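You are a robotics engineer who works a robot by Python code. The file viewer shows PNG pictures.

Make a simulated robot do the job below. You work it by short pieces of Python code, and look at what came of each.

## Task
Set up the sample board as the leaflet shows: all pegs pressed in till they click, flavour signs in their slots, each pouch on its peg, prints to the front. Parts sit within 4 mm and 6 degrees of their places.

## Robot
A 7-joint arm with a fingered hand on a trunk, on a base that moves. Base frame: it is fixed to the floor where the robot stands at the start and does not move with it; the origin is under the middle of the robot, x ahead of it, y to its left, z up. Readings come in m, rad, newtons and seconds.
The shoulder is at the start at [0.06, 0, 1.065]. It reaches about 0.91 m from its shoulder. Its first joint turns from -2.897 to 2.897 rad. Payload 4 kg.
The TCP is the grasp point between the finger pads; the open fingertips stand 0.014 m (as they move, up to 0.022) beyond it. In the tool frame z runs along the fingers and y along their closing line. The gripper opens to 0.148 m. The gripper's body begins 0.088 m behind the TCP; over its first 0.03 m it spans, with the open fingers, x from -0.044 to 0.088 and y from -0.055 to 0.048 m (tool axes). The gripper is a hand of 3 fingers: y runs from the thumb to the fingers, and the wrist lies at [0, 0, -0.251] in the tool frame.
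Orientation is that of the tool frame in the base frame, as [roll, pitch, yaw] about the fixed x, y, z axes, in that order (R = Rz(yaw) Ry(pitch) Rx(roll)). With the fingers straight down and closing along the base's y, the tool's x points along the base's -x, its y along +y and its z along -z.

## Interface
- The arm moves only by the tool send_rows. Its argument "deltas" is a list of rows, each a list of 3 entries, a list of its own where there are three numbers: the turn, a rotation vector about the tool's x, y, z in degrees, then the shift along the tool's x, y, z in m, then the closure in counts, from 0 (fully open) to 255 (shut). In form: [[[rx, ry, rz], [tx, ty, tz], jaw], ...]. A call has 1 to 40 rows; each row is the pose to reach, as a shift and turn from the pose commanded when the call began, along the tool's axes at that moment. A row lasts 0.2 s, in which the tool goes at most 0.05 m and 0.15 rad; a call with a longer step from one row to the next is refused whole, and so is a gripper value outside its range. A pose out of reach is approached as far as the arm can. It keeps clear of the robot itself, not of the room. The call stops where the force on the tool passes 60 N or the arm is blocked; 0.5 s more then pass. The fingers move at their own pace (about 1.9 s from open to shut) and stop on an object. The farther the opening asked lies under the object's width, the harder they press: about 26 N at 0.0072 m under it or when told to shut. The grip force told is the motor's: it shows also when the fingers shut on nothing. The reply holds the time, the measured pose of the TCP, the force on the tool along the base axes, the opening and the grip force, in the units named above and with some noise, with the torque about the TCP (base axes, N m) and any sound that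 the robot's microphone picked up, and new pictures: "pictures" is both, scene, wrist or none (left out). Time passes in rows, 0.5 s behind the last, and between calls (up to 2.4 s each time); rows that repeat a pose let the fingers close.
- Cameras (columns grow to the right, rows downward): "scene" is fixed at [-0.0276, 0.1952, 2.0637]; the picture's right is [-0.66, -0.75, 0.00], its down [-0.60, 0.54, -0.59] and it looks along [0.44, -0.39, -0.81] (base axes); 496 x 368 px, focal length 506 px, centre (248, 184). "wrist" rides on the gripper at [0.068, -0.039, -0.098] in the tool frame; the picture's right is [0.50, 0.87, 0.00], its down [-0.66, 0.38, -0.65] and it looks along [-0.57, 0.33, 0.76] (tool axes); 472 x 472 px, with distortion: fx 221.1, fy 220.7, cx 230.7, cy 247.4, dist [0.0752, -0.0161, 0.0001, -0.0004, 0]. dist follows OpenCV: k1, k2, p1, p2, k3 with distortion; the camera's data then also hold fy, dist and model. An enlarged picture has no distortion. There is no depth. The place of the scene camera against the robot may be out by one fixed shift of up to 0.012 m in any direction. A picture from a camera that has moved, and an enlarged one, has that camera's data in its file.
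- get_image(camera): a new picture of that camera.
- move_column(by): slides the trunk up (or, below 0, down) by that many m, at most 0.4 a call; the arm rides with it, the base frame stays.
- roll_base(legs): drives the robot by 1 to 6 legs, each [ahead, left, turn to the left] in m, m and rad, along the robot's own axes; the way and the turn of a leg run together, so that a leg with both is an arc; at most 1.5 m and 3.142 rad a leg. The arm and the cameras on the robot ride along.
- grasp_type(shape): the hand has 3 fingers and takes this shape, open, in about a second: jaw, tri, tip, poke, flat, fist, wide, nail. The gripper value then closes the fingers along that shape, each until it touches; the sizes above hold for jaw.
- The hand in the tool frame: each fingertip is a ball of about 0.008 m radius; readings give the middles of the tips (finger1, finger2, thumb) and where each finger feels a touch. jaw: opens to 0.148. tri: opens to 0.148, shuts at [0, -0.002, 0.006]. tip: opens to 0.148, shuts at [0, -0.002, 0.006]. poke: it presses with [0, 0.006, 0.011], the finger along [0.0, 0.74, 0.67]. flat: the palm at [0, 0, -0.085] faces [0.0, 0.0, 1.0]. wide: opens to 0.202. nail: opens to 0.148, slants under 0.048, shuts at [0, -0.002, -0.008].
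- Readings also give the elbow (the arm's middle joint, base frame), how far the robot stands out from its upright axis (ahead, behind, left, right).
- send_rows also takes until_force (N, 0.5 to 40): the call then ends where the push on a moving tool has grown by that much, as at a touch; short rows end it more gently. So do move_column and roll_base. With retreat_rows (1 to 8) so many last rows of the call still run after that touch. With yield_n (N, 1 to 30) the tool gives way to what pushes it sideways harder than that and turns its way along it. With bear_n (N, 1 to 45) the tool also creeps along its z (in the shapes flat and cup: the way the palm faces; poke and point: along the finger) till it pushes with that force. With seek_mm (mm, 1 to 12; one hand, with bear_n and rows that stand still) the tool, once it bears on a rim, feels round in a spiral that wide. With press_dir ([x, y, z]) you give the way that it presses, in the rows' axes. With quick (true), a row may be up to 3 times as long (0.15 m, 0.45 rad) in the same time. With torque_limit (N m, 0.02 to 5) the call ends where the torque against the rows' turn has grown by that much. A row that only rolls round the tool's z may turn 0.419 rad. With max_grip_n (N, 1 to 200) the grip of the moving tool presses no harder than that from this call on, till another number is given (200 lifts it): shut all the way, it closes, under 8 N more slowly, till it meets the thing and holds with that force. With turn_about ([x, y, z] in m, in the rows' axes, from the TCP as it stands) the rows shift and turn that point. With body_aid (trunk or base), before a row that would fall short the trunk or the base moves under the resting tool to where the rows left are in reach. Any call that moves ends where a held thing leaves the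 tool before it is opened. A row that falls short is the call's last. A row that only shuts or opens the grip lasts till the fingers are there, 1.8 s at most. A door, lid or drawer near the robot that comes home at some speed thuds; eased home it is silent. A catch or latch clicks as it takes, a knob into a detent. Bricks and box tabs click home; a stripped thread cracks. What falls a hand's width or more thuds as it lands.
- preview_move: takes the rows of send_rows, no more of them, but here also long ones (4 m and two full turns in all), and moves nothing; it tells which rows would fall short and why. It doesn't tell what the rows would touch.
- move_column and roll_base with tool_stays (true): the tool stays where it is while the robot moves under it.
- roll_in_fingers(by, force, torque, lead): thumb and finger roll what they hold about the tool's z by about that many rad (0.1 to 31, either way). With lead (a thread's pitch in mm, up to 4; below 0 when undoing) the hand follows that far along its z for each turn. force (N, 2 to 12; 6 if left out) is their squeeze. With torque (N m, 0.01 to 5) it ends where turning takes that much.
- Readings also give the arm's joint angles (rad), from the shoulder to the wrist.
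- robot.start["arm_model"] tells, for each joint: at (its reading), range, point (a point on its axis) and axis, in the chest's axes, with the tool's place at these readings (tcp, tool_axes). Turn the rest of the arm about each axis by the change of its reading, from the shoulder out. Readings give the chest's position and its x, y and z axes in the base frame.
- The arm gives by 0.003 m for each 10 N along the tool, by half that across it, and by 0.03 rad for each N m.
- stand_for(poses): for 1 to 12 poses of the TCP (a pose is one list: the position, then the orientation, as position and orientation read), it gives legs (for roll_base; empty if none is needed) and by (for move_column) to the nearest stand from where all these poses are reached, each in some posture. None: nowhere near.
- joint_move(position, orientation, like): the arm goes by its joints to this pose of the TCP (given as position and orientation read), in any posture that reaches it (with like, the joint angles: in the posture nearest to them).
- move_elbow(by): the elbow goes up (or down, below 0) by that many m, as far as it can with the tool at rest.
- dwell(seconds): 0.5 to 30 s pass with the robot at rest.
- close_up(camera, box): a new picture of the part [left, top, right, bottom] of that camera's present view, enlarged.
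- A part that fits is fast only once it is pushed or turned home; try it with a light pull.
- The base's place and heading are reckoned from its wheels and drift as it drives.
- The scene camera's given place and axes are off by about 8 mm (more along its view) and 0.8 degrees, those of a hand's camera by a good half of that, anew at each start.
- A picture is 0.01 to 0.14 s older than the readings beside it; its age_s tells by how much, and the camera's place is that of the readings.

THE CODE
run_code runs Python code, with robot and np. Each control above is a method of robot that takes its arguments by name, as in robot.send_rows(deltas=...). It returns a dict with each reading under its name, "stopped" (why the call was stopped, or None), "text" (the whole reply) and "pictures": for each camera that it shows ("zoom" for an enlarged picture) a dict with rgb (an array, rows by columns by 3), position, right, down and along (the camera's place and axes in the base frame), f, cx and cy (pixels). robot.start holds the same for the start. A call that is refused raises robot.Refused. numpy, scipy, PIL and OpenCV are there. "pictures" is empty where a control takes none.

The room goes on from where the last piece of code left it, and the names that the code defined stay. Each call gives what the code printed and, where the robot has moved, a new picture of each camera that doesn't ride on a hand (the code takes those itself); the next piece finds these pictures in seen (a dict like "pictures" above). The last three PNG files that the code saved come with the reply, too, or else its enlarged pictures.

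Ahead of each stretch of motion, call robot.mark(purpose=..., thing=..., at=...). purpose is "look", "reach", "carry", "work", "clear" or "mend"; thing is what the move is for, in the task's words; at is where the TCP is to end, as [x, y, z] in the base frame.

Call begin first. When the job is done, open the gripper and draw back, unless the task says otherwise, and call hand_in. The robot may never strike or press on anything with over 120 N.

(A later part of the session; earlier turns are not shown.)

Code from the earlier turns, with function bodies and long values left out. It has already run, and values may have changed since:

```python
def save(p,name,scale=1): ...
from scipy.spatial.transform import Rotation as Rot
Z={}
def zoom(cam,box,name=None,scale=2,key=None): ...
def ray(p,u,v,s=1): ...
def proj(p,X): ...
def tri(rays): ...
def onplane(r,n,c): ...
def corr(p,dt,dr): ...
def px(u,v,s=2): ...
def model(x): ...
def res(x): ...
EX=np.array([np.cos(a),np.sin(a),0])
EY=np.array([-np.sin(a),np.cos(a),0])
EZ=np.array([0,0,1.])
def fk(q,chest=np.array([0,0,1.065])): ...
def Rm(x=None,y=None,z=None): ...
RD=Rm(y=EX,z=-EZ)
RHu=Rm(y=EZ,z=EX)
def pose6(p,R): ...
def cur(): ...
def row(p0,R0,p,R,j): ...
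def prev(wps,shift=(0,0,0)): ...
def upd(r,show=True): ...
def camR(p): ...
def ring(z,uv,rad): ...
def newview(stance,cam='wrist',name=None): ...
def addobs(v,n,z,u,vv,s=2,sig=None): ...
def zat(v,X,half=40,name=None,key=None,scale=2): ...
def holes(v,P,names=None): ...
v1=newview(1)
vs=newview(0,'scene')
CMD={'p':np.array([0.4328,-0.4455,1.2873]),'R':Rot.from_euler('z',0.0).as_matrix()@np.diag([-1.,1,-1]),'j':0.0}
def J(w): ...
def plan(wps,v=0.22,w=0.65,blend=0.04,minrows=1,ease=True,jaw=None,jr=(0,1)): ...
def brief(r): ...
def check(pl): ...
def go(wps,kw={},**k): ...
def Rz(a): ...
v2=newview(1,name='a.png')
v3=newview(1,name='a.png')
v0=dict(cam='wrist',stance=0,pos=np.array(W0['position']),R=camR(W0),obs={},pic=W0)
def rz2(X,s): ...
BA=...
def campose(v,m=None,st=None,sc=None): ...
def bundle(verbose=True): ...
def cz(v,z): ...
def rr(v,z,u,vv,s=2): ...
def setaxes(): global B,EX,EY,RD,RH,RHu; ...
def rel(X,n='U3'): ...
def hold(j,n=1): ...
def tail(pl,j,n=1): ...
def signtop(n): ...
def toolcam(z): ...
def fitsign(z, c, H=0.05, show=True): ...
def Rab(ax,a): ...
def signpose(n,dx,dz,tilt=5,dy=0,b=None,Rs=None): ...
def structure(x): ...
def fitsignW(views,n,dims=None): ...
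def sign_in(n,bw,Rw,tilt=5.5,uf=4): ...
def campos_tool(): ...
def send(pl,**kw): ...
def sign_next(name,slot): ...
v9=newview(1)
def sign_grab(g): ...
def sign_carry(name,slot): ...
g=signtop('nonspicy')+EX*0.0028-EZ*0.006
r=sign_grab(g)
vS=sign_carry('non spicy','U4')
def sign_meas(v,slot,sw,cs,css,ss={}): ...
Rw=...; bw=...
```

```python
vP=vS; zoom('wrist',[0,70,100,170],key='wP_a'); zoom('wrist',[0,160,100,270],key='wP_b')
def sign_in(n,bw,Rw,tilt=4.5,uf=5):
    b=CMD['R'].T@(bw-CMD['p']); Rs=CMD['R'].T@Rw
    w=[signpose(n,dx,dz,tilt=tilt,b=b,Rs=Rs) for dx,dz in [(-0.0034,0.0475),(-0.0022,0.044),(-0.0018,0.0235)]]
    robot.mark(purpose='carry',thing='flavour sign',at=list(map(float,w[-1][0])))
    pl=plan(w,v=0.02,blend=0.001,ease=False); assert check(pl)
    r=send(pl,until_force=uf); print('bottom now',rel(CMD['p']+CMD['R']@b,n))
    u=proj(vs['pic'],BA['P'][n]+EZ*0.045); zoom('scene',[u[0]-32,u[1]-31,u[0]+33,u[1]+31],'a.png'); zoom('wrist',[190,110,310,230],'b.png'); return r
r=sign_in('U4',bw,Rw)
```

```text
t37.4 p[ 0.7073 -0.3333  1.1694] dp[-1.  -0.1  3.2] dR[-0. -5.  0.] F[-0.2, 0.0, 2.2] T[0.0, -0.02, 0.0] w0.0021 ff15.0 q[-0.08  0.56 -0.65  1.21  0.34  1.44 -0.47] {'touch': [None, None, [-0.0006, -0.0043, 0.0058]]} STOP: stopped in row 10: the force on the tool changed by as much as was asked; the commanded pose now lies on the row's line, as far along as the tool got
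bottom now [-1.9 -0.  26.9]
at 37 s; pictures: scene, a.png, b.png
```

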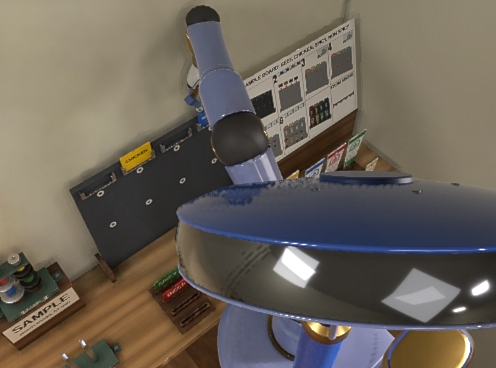

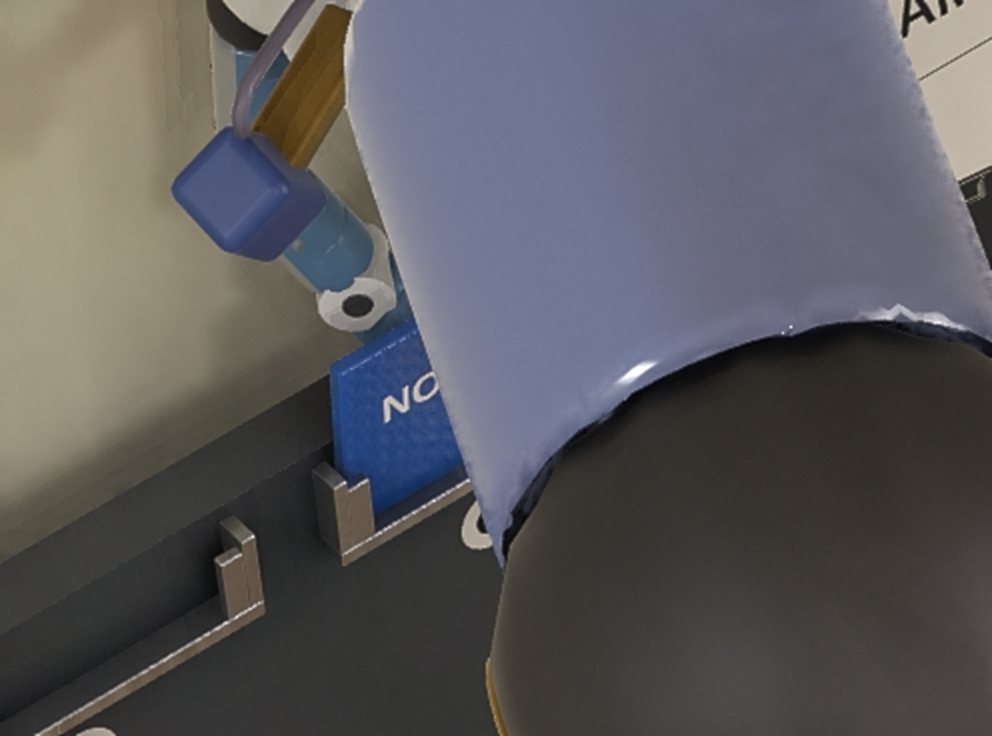

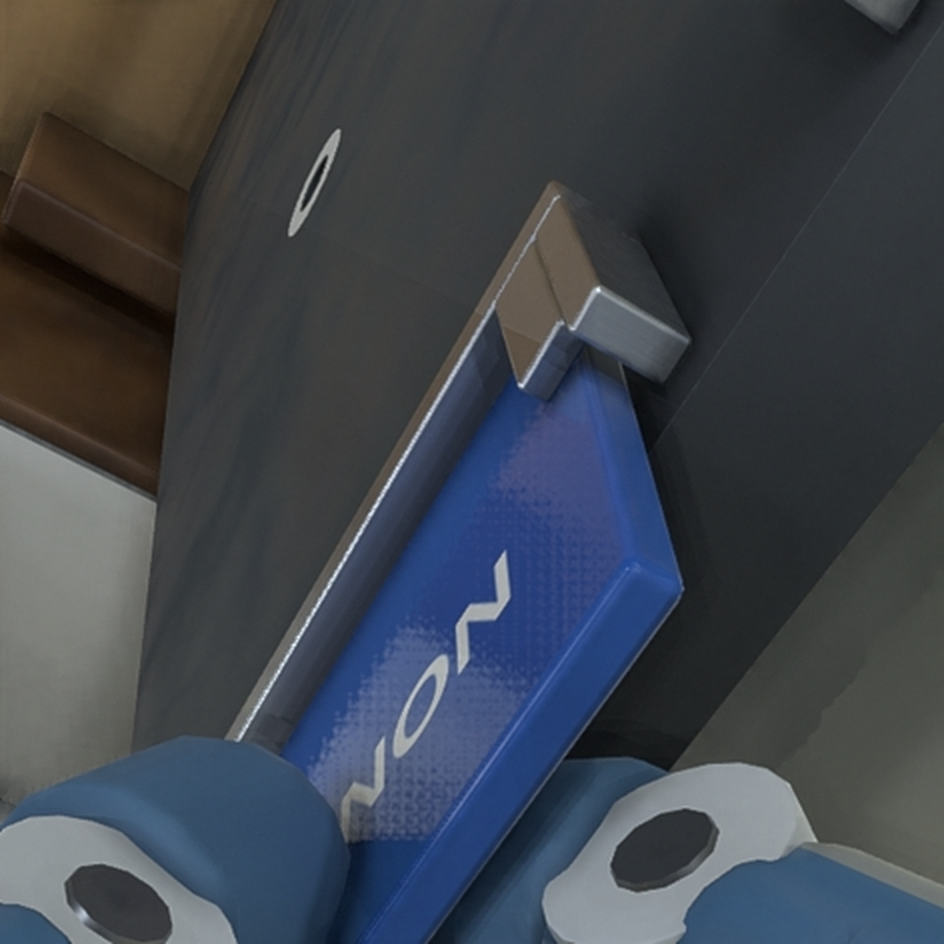

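```python
def sign_next2(name):
    g=signtop(name)+EX*0.0028-EZ*0.005
    p,R=CMD['p'].copy(),CMD['R'].copy()
    robot.mark(purpose='clear',thing='flavour sign',at=list(map(float,p+EZ*0.04)))
    pl=hold(J(0.044))+[(a,b,J(0.044)) for a,b,c in plan([(p+EZ*0.035,R)],v=0.09,ease=False)]
    send(pl)
    pl=plan([(CMD['p']+EZ*0.005-EX*0.07,R),(g+EZ*0.12,RD),(g+EZ*0.03,RD)],v=0.2,blend=0.05)
    assert check(pl); robot.mark(purpose='reach',thing=name+' sign',at=list(map(float,g)))
    send(pl); return g
g=sign_next2('beef'); print(g)
r=sign_grab(g)
assert r.get('touch') and r['touch'][2] is not None and r['finger_force']>3
vS=sign_carry('beef','U1')
```

```text
t39.5 p[ 0.7088 -0.3325  1.2038] dp[ 0.5  0.7 -0.7] dR[-0. -5.  0.] F[0.3, 0.4, 0.1] T[-0.01, 0.01, 0.01] w0.0440 ff0.0 q[-0.05  0.56 -0.65  1.1   0.33  1.54 -0.46] {} 
t43.0 p[ 0.5456 -0.05    0.8607] dp[-0.5 -0.2 -1.3] dR[1. 1. 3.] F[-0.3, -0.1, 0.5] T[0.02, 0.03, -0.01] w0.0440 ff0.0 q[-0.56  0.62 -0.25  2.22  0.42  0.35  0.  ] {} 
[ 0.5461 -0.0498  0.832 ]
t46.2 p[ 0.5457 -0.0496  0.8329] dp[-0.4  0.2  0.9] dR[ 1. -2.  3.] F[-0.4, 0.0, -0.5] T[-0.03, 0.0, -0.02] w0.0009 ff14.8 q[-0.51  0.7  -0.19  2.2   0.45  0.28 -0.03] {'touch': [[0.0042, 0.0016, 0.0062], [-0.0036, 0.0012, 0.0055], [0.0, -0.0057, 0.0061]]} 
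[[0.007, 0.0052, 0.0065], [-0.0059, 0.0056, 0.0061], [-0.0006, -0.0113, 0.0067]]
t50.1 p[ 0.7161 -0.0094  1.2013] dp[-0.5  0.8 -1.6] dR[ 1. -1. -3.] F[0.0, 0.4, 0.4] T[0.02, 0.04, 0.01] w0.0019 ff15.0 q[-0.61  0.54 -0.52  1.11  0.24  1.49  0.2 ] {'touch': [None, None, [-0.0003, -0.0045, 0.006]]} 
[[0.0064, 0.0035, 0.0053], [-0.0046, 0.0033, 0.0058], [0.0001, -0.0106, 0.0068]]
at 50 s; pictures: scene, b.png, a.png
```

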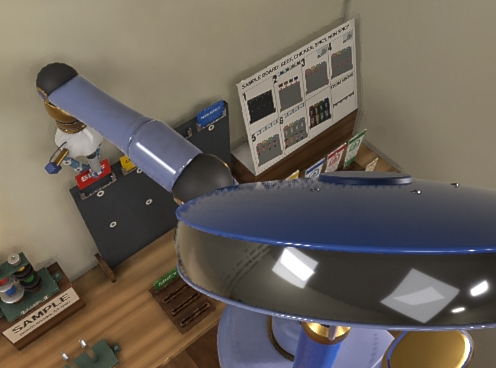

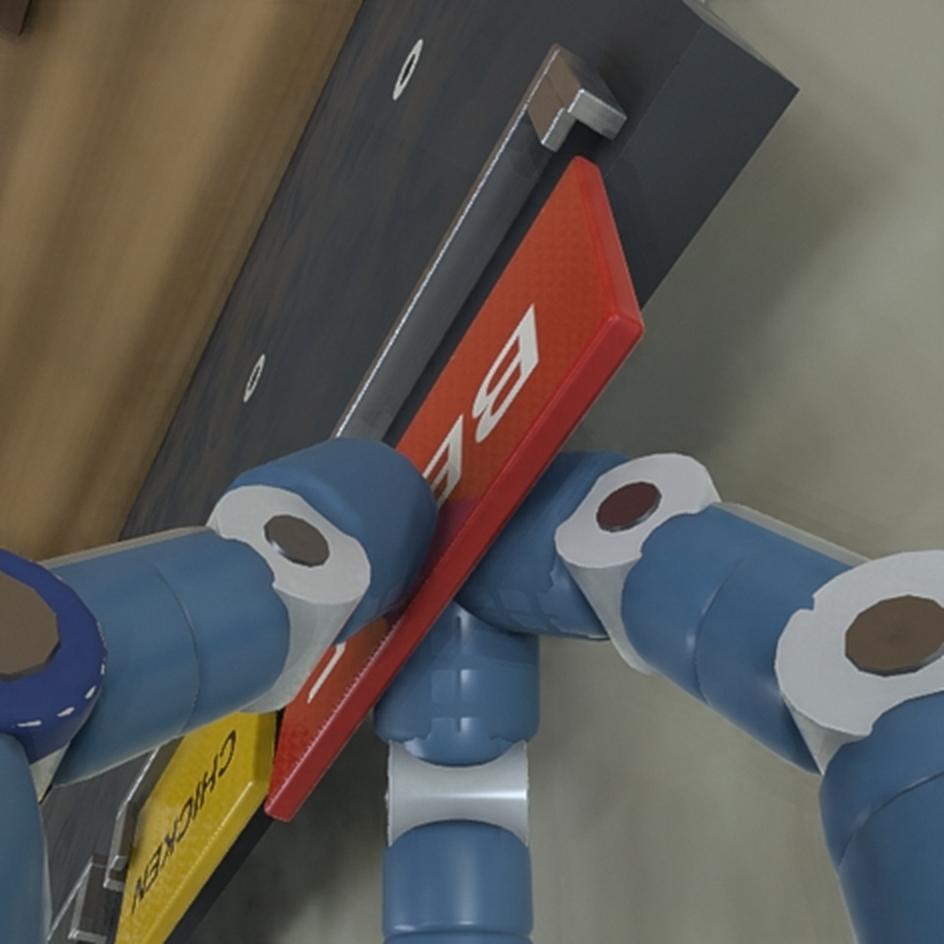

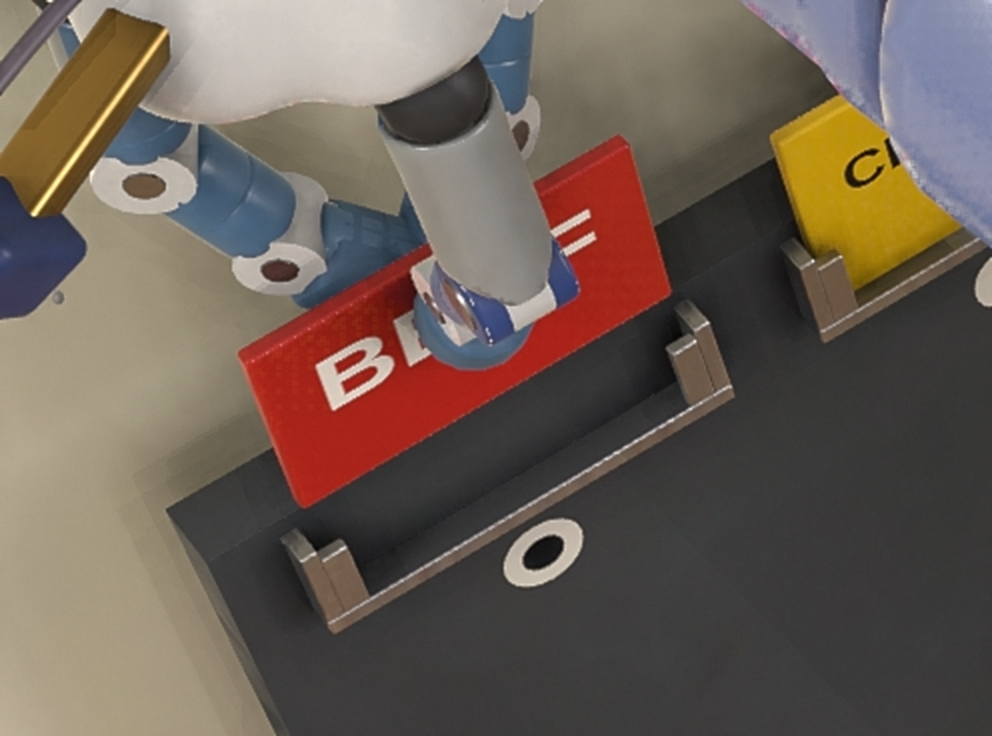

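```python
bw,Rw=sign_meas(vS,'U1',dict(rOF=(580,90),rOB=(627,118),rIB=(613,141),lIF=(542,144),bOF=(556,42)),dict(TNf=(614,313),TNb=(645,328),TFf=(264,810),TFb=(288,823),BNf=(577,155),BNb=(598,165)),dict(BNf=(304,509),BNb=(294,496),TNf=(246,364),TNb=(237,351),TFf=(629,146),TFb=(619,133),BFf=(672,294)),dict(rOF=(300,562),rOB=(280,537),bOF=(333,634)))
d=rel(bw,'U1'); assert abs(d[1])<3 and abs(d[0]+5)<4
r=sign_in('U1',bw,Rw)
```

```text
[('L1', array([ 1.1, -2.3]), np.float64(19.0)), ('L2', array([1.2, 3.4]), np.float64(17.5))]
e [-0.1064  0.0594 -0.3848  0.716   0.0913  0.1546]
bottom [-6.3  0.2 58.2] rot deg [ 0.6709 -5.942   0.5041] dims [78.5004 48.6031  3.4839] cost 5.0
[ 0.001  -0.0011  0.0429]
t52.1 p[ 0.7236 -0.0097  1.1705] dp[1.5 0.3 2.4] dR[ 4. -6.  1.] F[-0.1, -0.5, 5.4] T[0.0, 0.03, 0.01] w0.0019 ff15.2 q[-0.61  0.58 -0.5   1.14  0.25  1.44  0.2 ] {'touch': [None, None, [-0.0005, -0.0046, 0.0054]]} 
bottom now [-1.5  0.3 23.6]
at 52 s; pictures: scene, a.png, b.png
```

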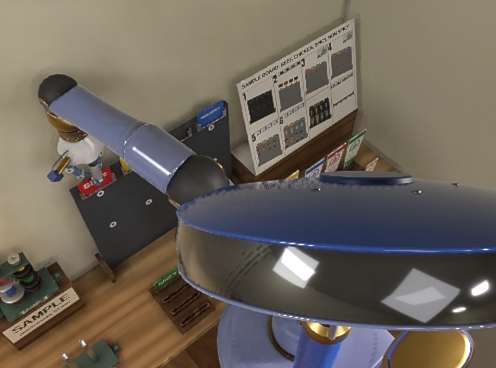

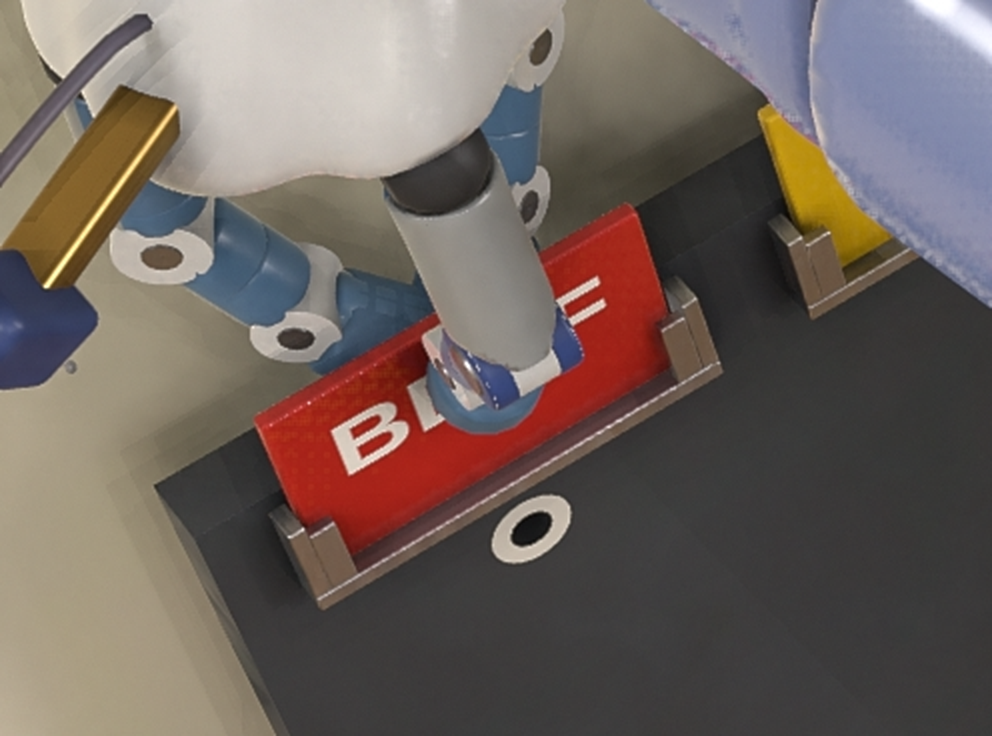

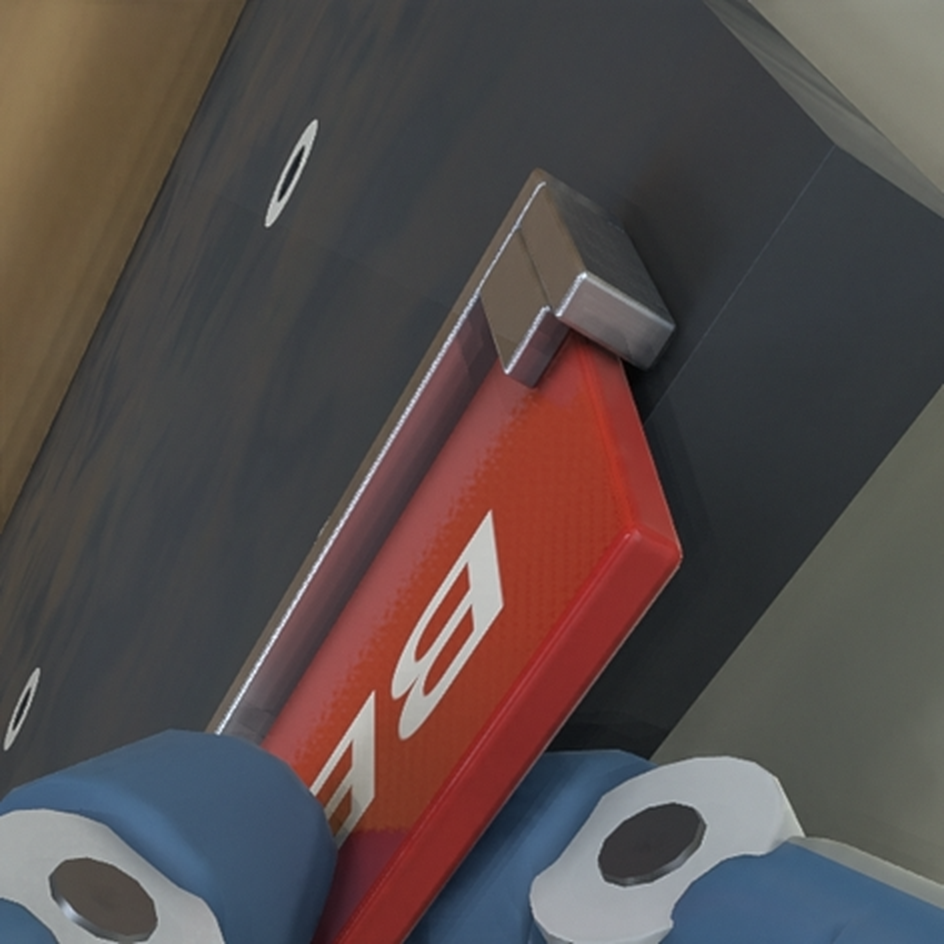

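```python
g=sign_next2('spicy'); print(g)
r=sign_grab(g)
assert r.get('touch') and r['touch'][2] is not None and r['finger_force']>3
vS=sign_carry('spicy','U3')
```

```text
t54.6 p[ 0.721  -0.01    1.2026] dp[-1.4 -0.3 -0.6] dR[ 4. -2.  3.] F[0.3, 0.7, -0.2] T[0.0, 0.0, 0.0] w0.0430 ff0.1 q[-0.58  0.58 -0.5   1.03  0.25  1.54  0.21] {} 
t57.6 p[ 0.5851 -0.0522  0.8612] dp[-1.  -1.1 -0.4] dR[-3.  3.  3.] F[-0.4, -0.3, 0.3] T[-0.01, 0.06, 0.02] w0.0430 ff0.1 q[-0.56  0.68 -0.3   2.08  0.43  0.45 -0.03] {} 
[ 0.5861 -0.0511  0.8316]
t60.8 p[ 0.5869 -0.0511  0.8326] dp[0.8 0.  1. ] dR[-1.  3.  3.] F[0.3, -0.6, 0.1] T[0.02, 0.02, -0.02] w0.0041 ff14.5 q[-0.52  0.75 -0.25  2.06  0.46  0.38 -0.06] {'touch': [[0.0024, 0.0012, 0.0049], [-0.0032, 0.0006, 0.005], [-0.0002, -0.0053, 0.0052]]} 
[[0.0058, 0.0044, 0.0044], [-0.0061, 0.0037, 0.0062], [0.0004, -0.0109, 0.0059]]
t64.9 p[ 0.7084 -0.2258  1.2028] dp[ 0.3  0.2 -0.3] dR[-2.  6. -4.] F[-0.3, 0.3, 0.0] T[0.0, -0.01, 0.0] w0.0037 ff15.4 q[-0.28  0.44 -0.6   1.27  0.26  1.44 -0.24] {'touch': [None, None, [0.0005, -0.005, 0.0052]]} 
[[0.0053, 0.0037, 0.0051], [-0.0044, 0.0044, 0.005], [0.0002, -0.0103, 0.005]]
at 65 s; pictures: scene, b.png, a.png
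```

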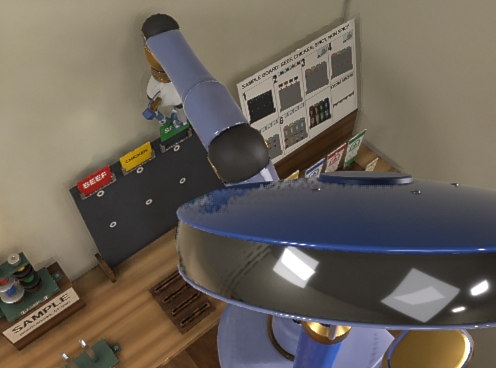

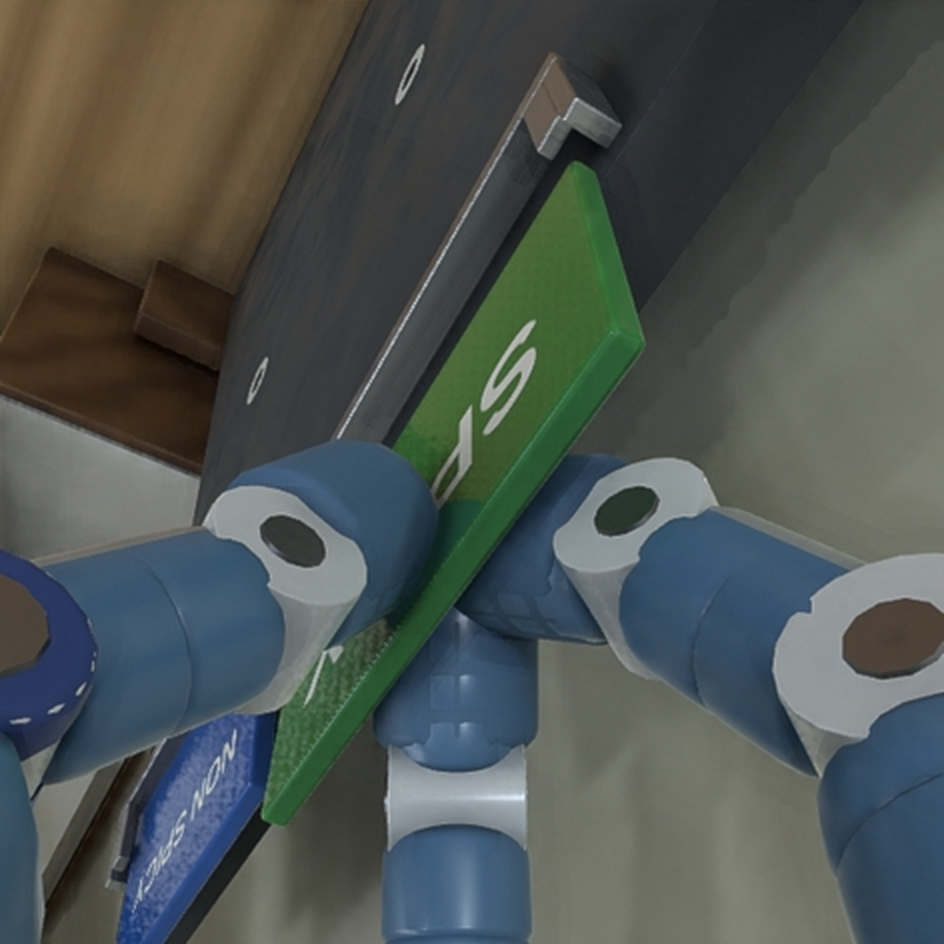

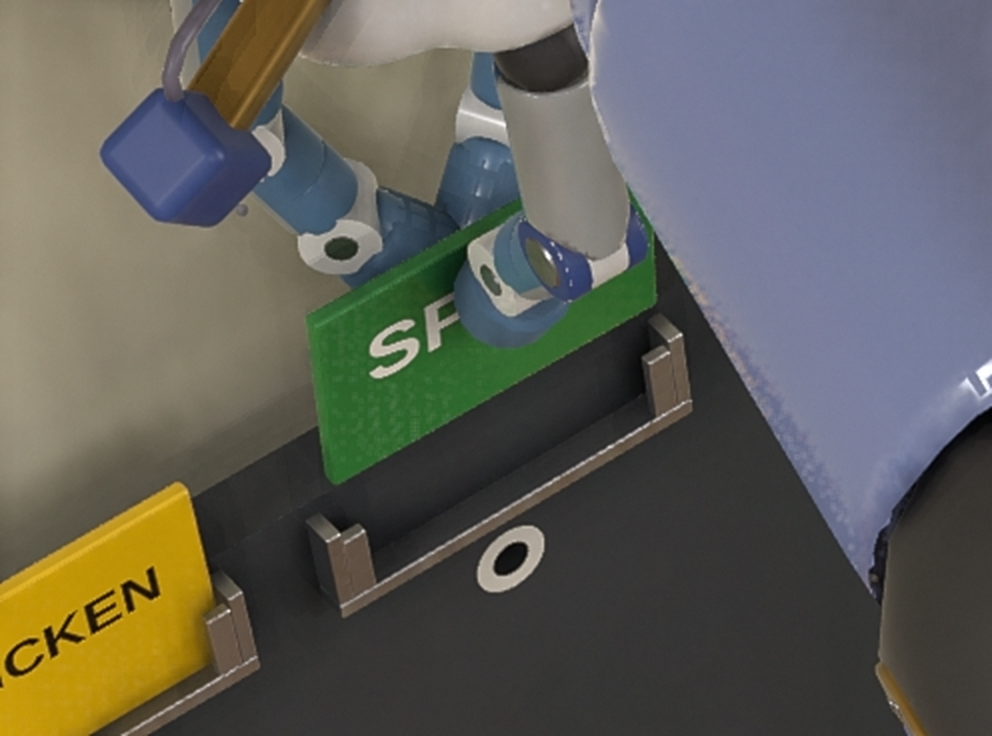

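```python
bw,Rw=sign_meas(vS,'U3',dict(rOF=(575,98),rOB=(622,125),rIB=(608,149),lIF=(537,151),bOF=(553,52)),dict(TNf=(613,328),TNb=(645,343),TFf=(261,815),TFb=(284,828),BNf=(573,159),BNb=(594,169)),dict(BNf=(336,485),BNb=(325,473),TNf=(316,327),TNb=(305,314),BFf=(657,302)),dict(rOF=(325,545),rOB=(306,523),bOF=(343,617)))
d=rel(bw,'U3'); assert abs(d[1])<3 and abs(d[0]+5)<4
r=sign_in('U3',bw,Rw)
```

```text
[('L2', array([ 8.9, -5.8]), np.float64(23.1)), ('L3', array([7.8, 0.9]), np.float64(18.8)), ('L4', array([7.1, 4.9]), np.float64(17.5))]
e [-1.1629 -0.1015 -0.5013  0.3646  0.8285  0.443 ]
bottom [-7.1  1.  59.5] rot deg [ 1.1588 -4.8207  0.0364] dims [78.4982 48.5925  3.4872] cost 9.4
[ 0.0015 -0.0023  0.0417]
t67.7 p[ 0.7134 -0.2258  1.17  ] dp[-0.5  0.4  2.9] dR[ 0.  2. -4.] F[-0.1, 0.1, 2.0] T[0.02, 0.02, -0.01] w0.0038 ff15.1 q[-0.32  0.48 -0.64  1.34  0.28  1.35 -0.26] {'touch': [None, None, [0.0001, -0.0048, 0.0045]]} STOP: stopped in row 10: the force on the tool changed by as much as was asked; the commanded pose now lies on the row's line, as far along as the tool got
bottom now [-1.9 -0.  26.2]
at 68 s; pictures: scene, a.png, b.png
```

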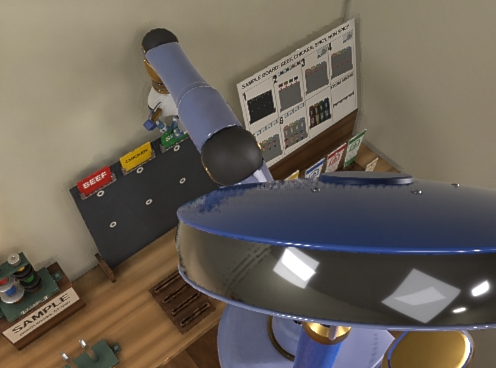

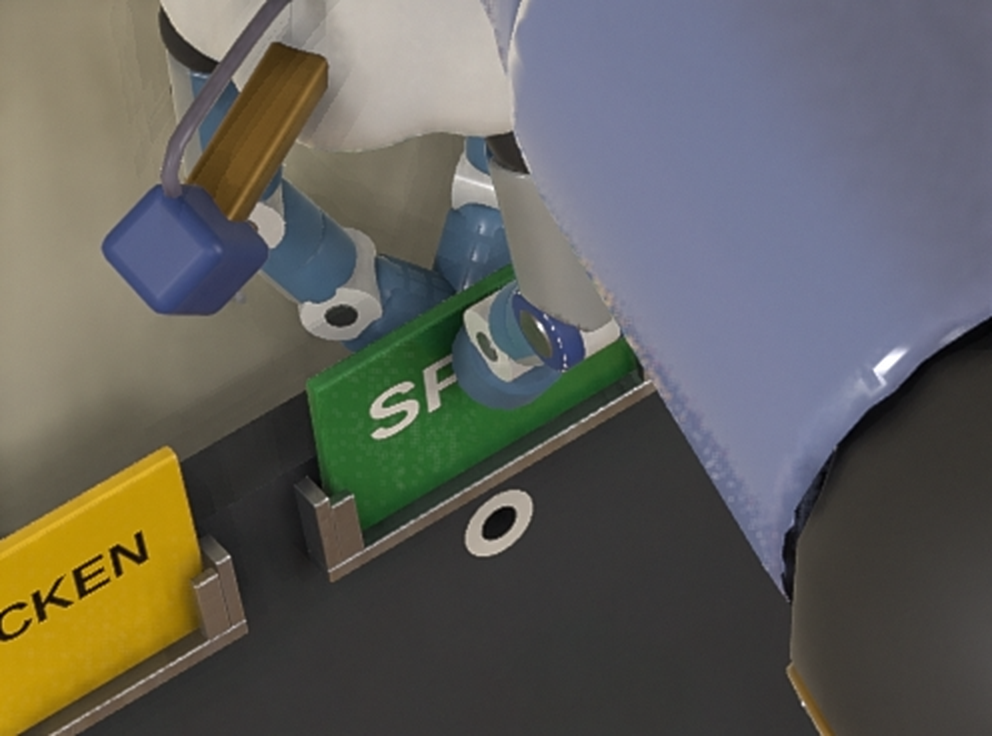

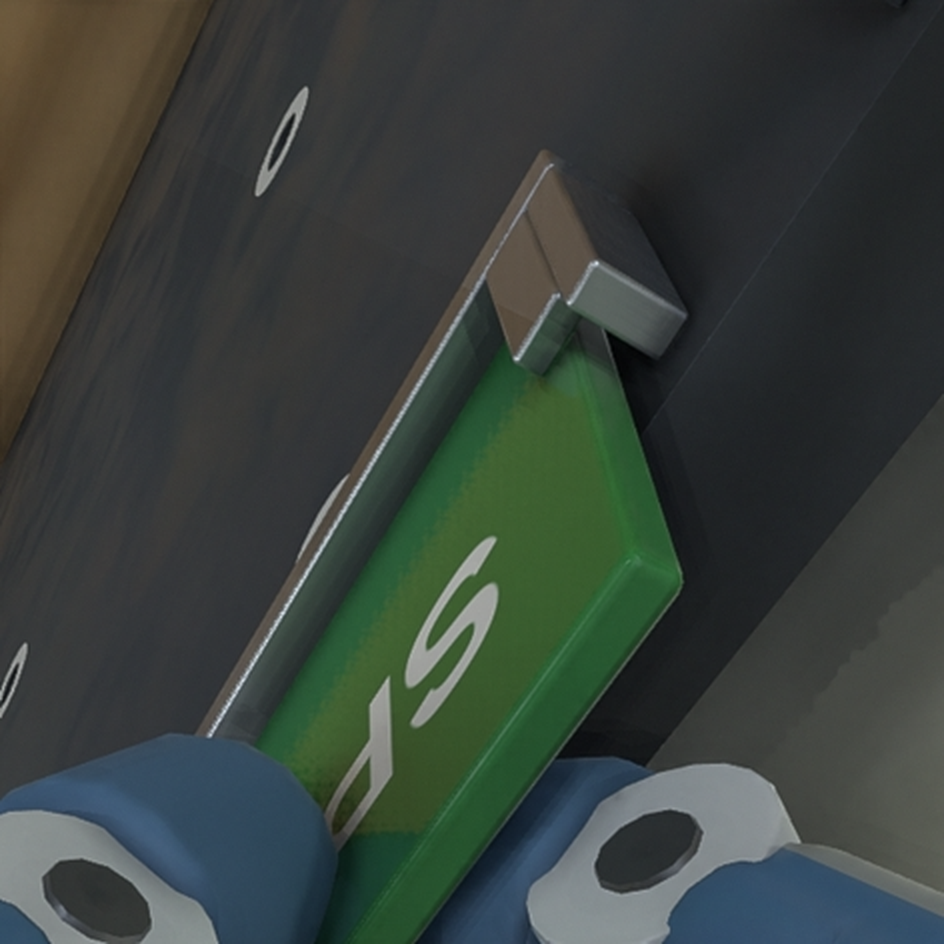

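```python
p,R=CMD['p'].copy(),CMD['R'].copy()
robot.mark(purpose='clear',thing='spicy sign',at=list(map(float,p+EZ*0.04-EX*0.02)))
pl=hold(J(0.044))+[(a,b,J(0.044)) for a,b,c in plan([(p+EZ*0.03,R),(p+EZ*0.042-EX*0.02,RD)],v=0.09,ease=False,blend=0.006)]
r=send(pl); print(r['chest position'],r['robot x, y, heading'])
save(Z['wP_a'],'a.png',2); save(Z['wP_b'],'b.png',2)
```

```text
t70.0 p[ 0.6941 -0.226   1.2129] dp[ 0.3 -0.6  1.1] dR[-1. -6. -3.] F[0.1, 0.0, 0.9] T[-0.02, 0.01, 0.01] w0.0428 ff0.1 q[-0.3   0.45 -0.64  1.24  0.26  1.52 -0.26] {} 
[0.1488, -0.1705, 1.1489] [0.1463, -0.1692, 0.001]
at 70 s; pictures: scene, a.png, b.png
```

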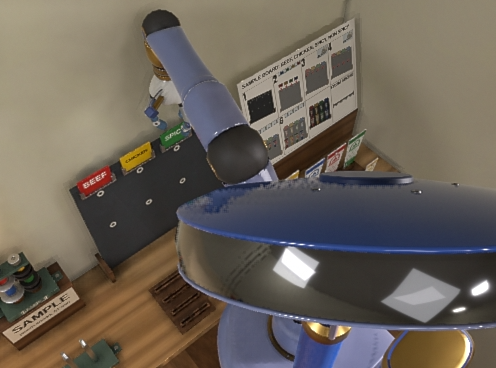

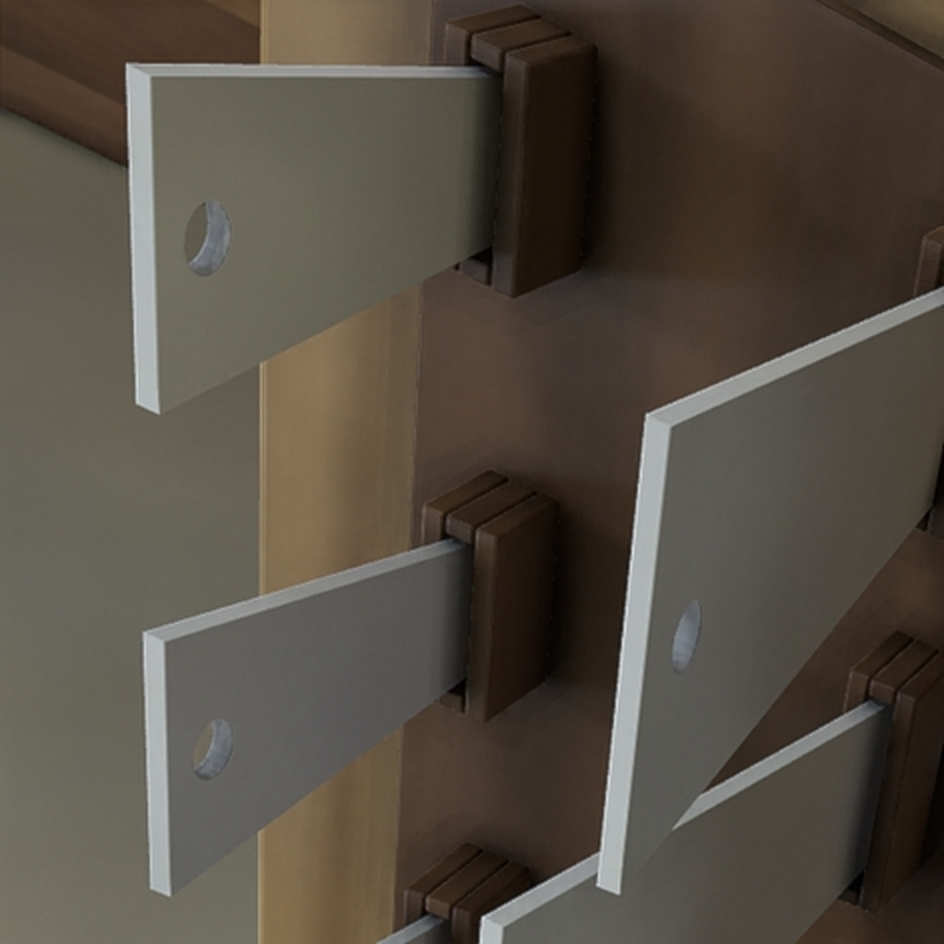

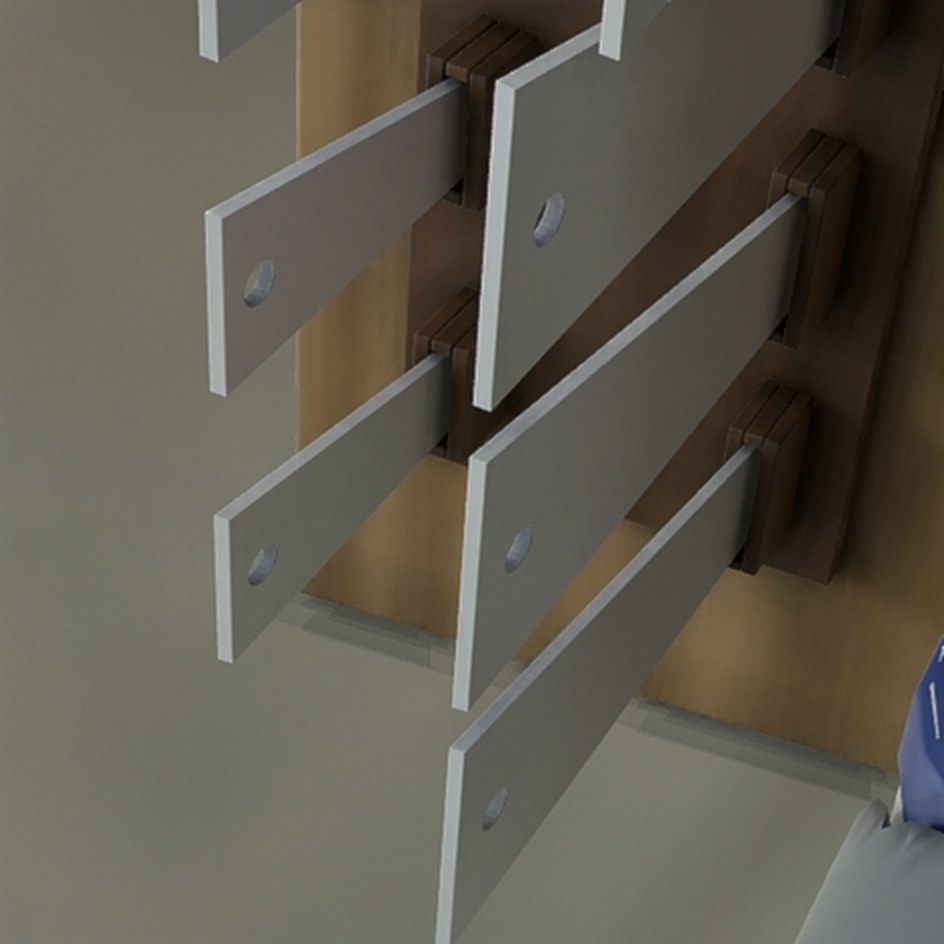

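```python
PC={'gs':[((891,450),'wP_a',(150,76)),((804,389),'wP_a',(160,414))],'rs':[((733,338),'wP_a',(164,642)),((632,269),'wP_a',(171,896))],'bs':[((550,210),'wP_b',(222,217)),((430,127),'wP_b',(226,396))],
'yl':[((821,655),'wP_a',(670,424)),((686,577),'wP_a',(621,894))],'bl':[((672,531),'wP_b',(514,88)),((515,438),'wP_b',(491,412))],'rl':[((484,418),'wP_b',(485,463)),((299,309),'wP_b',(468,711))],'gl':[((262,288),'wP_b',(464,752))]}
PT={}
for k,c in PC.items():
    X=[tri([rr(v1,'w1_p',*a),rr(vP,zk,*b)]) for a,zk,b in c]; PT[k]=[x[0] for x in X]
    print(k,[(x[0],x[1][0]) for x in X], np.linalg.norm(X[0][0]-X[-1][0]))
def onb(k,zk,uv,d=0): return onplane(rr(vP,zk,*uv),EX,EX@PT[k][0]+d)
print('gs hole',onb('gs','wP_a',(209,238)),'bottom',onb('gs','wP_a',(500,79)),onb('gs','wP_a',(492,247)),'thick',(onplane(rr(vP,'wP_a',126,63),EZ,PT['gs'][0][2])-PT['gs'][0])@B)
print('rs hole',onb('rs','wP_a',(213,749)),'yl hole',onb('yl','wP_a',(686,636)),'bl hole',onb('bl','wP_b',(548,220)),'rl hole',onb('rl','wP_b',(518,549)),'gl',onb('gl','wP_b',(494,808)))
print('ys',[onb('gs','wP_b',uv) for uv in [(229,520),(232,663),(262,564)]],'gl R',onplane(rr(v1,'w1_p',42,154),EX,EX@PT['gl'][0]))
print('rl bottom',onb('rl','wP_b',(803,198)),onb('rl','wP_b',(786,318)))
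```

```text
gs [(array([ 0.4498, -0.4234,  0.9029]), 0.2), (array([ 0.4479, -0.4719,  0.9024]), 0.1)] 0.04861152430326463
rs [(array([ 0.4462, -0.5094,  0.9027]), 0.4), (array([ 0.4447, -0.5577,  0.9029]), 0.1)] 0.04833662009214184
bs [(array([ 0.443 , -0.5949,  0.9028]), 0.4), (array([ 0.4412, -0.644 ,  0.9027]), 0.0)] 0.04920243964741509
yl [(array([ 0.5367, -0.4144,  0.9594]), 0.4), (array([ 0.5342, -0.4872,  0.9592]), 0.2)] 0.07290439019031583
bl [(array([ 0.5184, -0.5006,  0.9587]), 0.2), (array([ 0.5161, -0.573 ,  0.9594]), 0.4)] 0.07241246961459916
rl [(array([ 0.5151, -0.5864,  0.9592]), 0.4), (array([ 0.5128, -0.6588,  0.9594]), 0.1)] 0.07244546574602051
gl [(array([ 0.5124, -0.6718,  0.96  ]), 0.0)] 0.0
gs hole [ 0.4488 -0.4483  0.8892] bottom [ 0.4493 -0.4371  0.802 ] [ 0.4481 -0.4664  0.8012] thick [-0.0026 -0.      0.    ]
rs hole [ 0.4452 -0.5348  0.8892] yl hole [ 0.5352 -0.4505  0.9446] bl hole [ 0.5169 -0.5393  0.9404] rl hole [ 0.5136 -0.626   0.9405] gl [ 0.5109 -0.71    0.9424]
ys [array([ 0.4397, -0.6819,  0.9026]), array([ 0.4378, -0.7301,  0.9028]), array([ 0.4387, -0.7068,  0.89  ])] gl R [ 0.5095 -0.7456  0.9583]
rl bottom [ 0.5137 -0.6226  0.7844] [ 0.512 -0.667  0.78 ]
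at 70 s; pictures: none, as the robot has not moved
```

```python
P=bundle(); setaxes()
def axpt(v,z,uv,X): return tri([rr(v,z,*uv),(X,EZ)])[0]
for n,top,tip,c0,c1,bot in [('peg4',(444,192),(410,340),(385,184),(504,203),(512,150)),('peg0',(733,290),(723,436),(678,284),(788,295),(790,243))]:
    X=P[n]; t=axpt(v3,'w3_p',top,X); print(n,X,'collar top',t[2],'tip',axpt(v3,'w3_p',tip,X)[2],'diam',np.linalg.norm(onplane(rr(v3,'w3_p',*c0),EZ,t[2])-onplane(rr(v3,'w3_p',*c1),EZ,t[2])))
print('tray corner',tri([rr(v2,'w2_p',903,460),rr(v0,'w_pegs',720,810),rr(vs,'s_pegs',127,427),rr(v1,'w1_s',437,575)]))
RSd=Rm(x=EZ,y=-EY,z=EX); RSp=Rm(x=EX,y=-EY,z=-EZ)
C0=np.array([0.1488,-0.1705,1.149])
def pv(wps,chest):
    sh=np.array(chest)-C0
    r=robot.preview_move(deltas=[row(CMD['p'],CMD['R'],np.array(p)-sh,R,100) for p,R in wps]); t=r['text'].split('\n')[0]; return t[:150]
def pegcyc(k,h,Rd,Rh): return [(P[k]+EZ*0.06,Rd),(P[k]-EZ*0.02,Rd),(P[k]+EZ*0.05,Rd),(P[h]-EX*0.06,Rh),(P[h]-EX*0.01,Rh),(P[h]-EX*0.07,Rh),(P[k]+EZ*0.06,Rd)]
def pcyc(X,h,Rh): return [(P['L4']-EX*0.1,Rh),(X-EX*0.05+EZ*0.1,Rh),(X-EX*0.05,Rh),(X,Rh),(X+EZ*0.05,Rh),(P[h]-EX*0.10-EZ*0.04,Rh),(P[h]-EX*0.02-EZ*0.05,Rh)]
for chest in [(-0.13,-0.27,1.065),(-0.05,-0.27,1.065),(0.0,-0.27,1.065),(-0.13,-0.27,1.149),(-0.05,-0.27,1.149)]:
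    print(chest)
    for k,h in [('peg4','U1'),('peg7','U4'),('peg0','L1'),('peg3','L4')]: print('  ',k,h,pv(pegcyc(k,h,RD,RHu),chest))
    for X,h in [((0.445,-0.447,0.86),'U3'),((0.435,-0.706,0.86),'U2'),((0.44,-0.53,0.86),'U1'),((0.51,-0.71,0.89),'L3'),((0.51,-0.62,0.89),'L1')]: print('  ',X,h,pv(pcyc(np.array(X),h,RSd),chest))
```

```text
cost 63.0 n 377
s [ 0.7244 -0.0095  1.1018 -0.0391  0.1081  0.135   0.5124 -0.1836  0.8304 -0.0384  0.05  ] 
 sd [0.0007 0.0006 0.0029 0.0015 0.0001 0.0002 0.0006 0.0006 0.003  0.002  0.0001]
m [-1.976   1.3673  2.372   4.5887  0.1998  7.9703] sd [0.7257 1.9391 2.1757 0.5265 1.1222 1.178 ]
st {0: array([-0.0001,  0.0016, -0.    ])}
e [[ 0.5  0.4  0.2  0.  -0.2  0.2]
 [ 1.9  0.5  0.7 -0.9 -0.8  0.2]
 [ 0.  -1.  -0.  -0.2  0.  -0.2]
 [ 0.3 -0.4  0.  -0.3 -0.  -0.1]
 [ 0.1  0.2 -0.3  0.7 -0.   0.1]
 [-1.2 -0.1 -0.5  0.4  0.8  0.4]]
[]
peg4 [ 0.4624 -0.1817  0.8304] collar top 0.8081887751696755 tip 0.8349929966225091 diam 0.018170916617537097
peg0 [ 0.5124 -0.1836  0.8304] collar top 0.8084455804066641 tip 0.8352696046664866 diam 0.01817509875535575
tray corner (array([ 0.5374, -0.1599,  0.7976]), [0.6, 0.1, 0.2, 0.6])
(-0.13, -0.27, 1.065)
   peg4 U1 every row is in reach
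   peg7 U4 every row is in reach
   peg0 L1 every row is in reach
   peg3 L4 every row is in reach
   (0.445, -0.447, 0.86) U3 every row is in reach
   (0.435, -0.706, 0.86) U2 every row is in reach
   (0.44, -0.53, 0.86) U1 every row is in reach
   (0.51, -0.71, 0.89) L3 every row is in reach
   (0.51, -0.62, 0.89) L1 every row is in reach
(-0.05, -0.27, 1.065)
   peg4 U1 every row is in reach
   peg7 U4 every row is in reach
   peg0 L1 every row is in reach
   peg3 L4 every row is in reach
   (0.445, -0.447, 0.86) U3 would fall short: row 2 (row 2: joint 4 at its end (1 is at the shoulder); short by 0.066 m and 0.0 rad; another posture of the arm reaches the last p
   (0.435, -0.706, 0.86) U2 every row is in reach
   (0.44, -0.53, 0.86) U1 every row is in reach
   (0.51, -0.71, 0.89) L3 every row is in reach
   (0.51, -0.62, 0.89) L1 every row is in reach
(0.0, -0.27, 1.065)
   peg4 U1 every row is in reach
   peg7 U4 every row is in reach
   peg0 L1 every row is in reach
   peg3 L4 every row is in reach
   (0.445, -0.447, 0.86) U3 would fall short: row 2, 3, 6, 7 (row 2: joint 4 at its end (1 is at the shoulder); short by 0.149 m and 0.0 rad; another posture of the arm reaches t
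   (0.435, -0.706, 0.86) U2 would fall short: row 6, 7 (row 6: joint 4 at its end (1 is at the shoulder); short by 0.283 m and 0.0 rad; another posture of the arm reaches the las
   (0.44, -0.53, 0.86) U1 would fall short: row 6, 7 (row 6: joint 4 at its end (1 is at the shoulder); short by 0.469 m and 0.0 rad; another posture of the arm reaches the las
   (0.51, -0.71, 0.89) L3 every row is in reach
   (0.51, -0.62, 0.89) L1 every row is in reach
(-0.13, -0.27, 1.149)
   peg4 U1 every row is in reach
   peg7 U4 every row is in reach
   peg0 L1 every row is in reach
   peg3 L4 every row is in reach
   (0.445, -0.447, 0.86) U3 every row is in reach
   (0.435, -0.706, 0.86) U2 every row is in reach
   (0.44, -0.53, 0.86) U1 every row is in reach
   (0.51, -0.71, 0.89) L3 every row is in reach
   (0.51, -0.62, 0.89) L1 every row is in reach
(-0.05, -0.27, 1.149)
   peg4 U1 every row is in reach
   peg7 U4 every row is in reach
   peg0 L1 every row is in reach
   peg3 L4 every row is in reach
   (0.445, -0.447, 0.86) U3 every row is in reach
   (0.435, -0.706, 0.86) U2 every row is in reach
   (0.44, -0.53, 0.86) U1 every row is in reach
   (0.51, -0.71, 0.89) L3 every row is in reach
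   (0.51, -0.62, 0.89) L1 every row is in reach
at 70 s; pictures: scene
```

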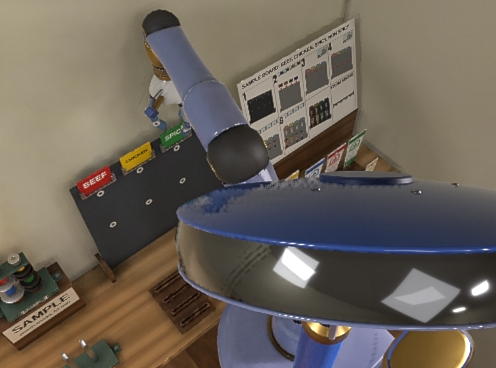

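```python
robot.mark(purpose='reach',thing='pegs',at=[0.454,-0.326,1.212])
r=upd(robot.roll_base(legs=[[-0.24,-0.10,0.0]])); print(r['text'])
pc,Rc_=campos_tool(); print(pc,Rot.from_matrix(Rc_@RD.T).as_rotvec())
v10=newview(2,name='a.png'); print(holes(v10,BA['P']))
zoom('scene',[305,60,365,130],'b.png')
```

```text
{'stopped': None, 't': 72.0, 'position': [0.4547, -0.3252, 1.2097], 'orientation': [3.139, 0.001, 1.53], 'ft_force': [-0.3, 0.1, 0.5], 'wrist_torque': [0.0, 0.0, -0.01], 'grip_width': 0.0428, 'finger_force': 0.0, 'fingertips': [[0.0257, 0.0154, 0.0061], [-0.0251, 0.0149, 0.0059], [0.0005, -0.0299, 0.0061]], 'joint angles': [-0.3, 0.449, -0.635, 1.246, 0.262, 1.524, -0.255]}
t: 72.0
position: [0.4547, -0.3252, 1.2097]
orientation: [3.139, 0.001, 1.53]
ft_force: [-0.3, 0.1, 0.5]
wrist_torque: [0.0, 0.0, -0.01]
grip_width: 0.0428
finger_force: 0.0
shape: jaw
fingertips: [[0.0257, 0.0154, 0.0061], [-0.0251, 0.0149, 0.0059], [0.0005, -0.0299, 0.0061]]
joint angles: [-0.3, 0.449, -0.635, 1.246, 0.262, 1.524, -0.255]
elbow: [0.1379, -0.2375, 1.4413]
trunk travel left (down, up): [-0.585, 0.005]
robot x, y, heading: [-0.093, -0.2688, 0.007]
stands out: [0.595, 0.344, 0.327, 0.327]
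chest position: [-0.0914, -0.2699, 1.1496]
chest axes: [[1.0, 0.0022, -0.0008], [-0.0022, 1.0, -0.0004], [0.0008, 0.0004, 1.0]]
[ 0.4548 -0.3237  1.2102] [-0.0002 -0.0027  0.0002]
[('L3', array([ 18.7, -19.7]), np.float64(23.2))]
at 72 s; pictures: scene, a.png, b.png
```

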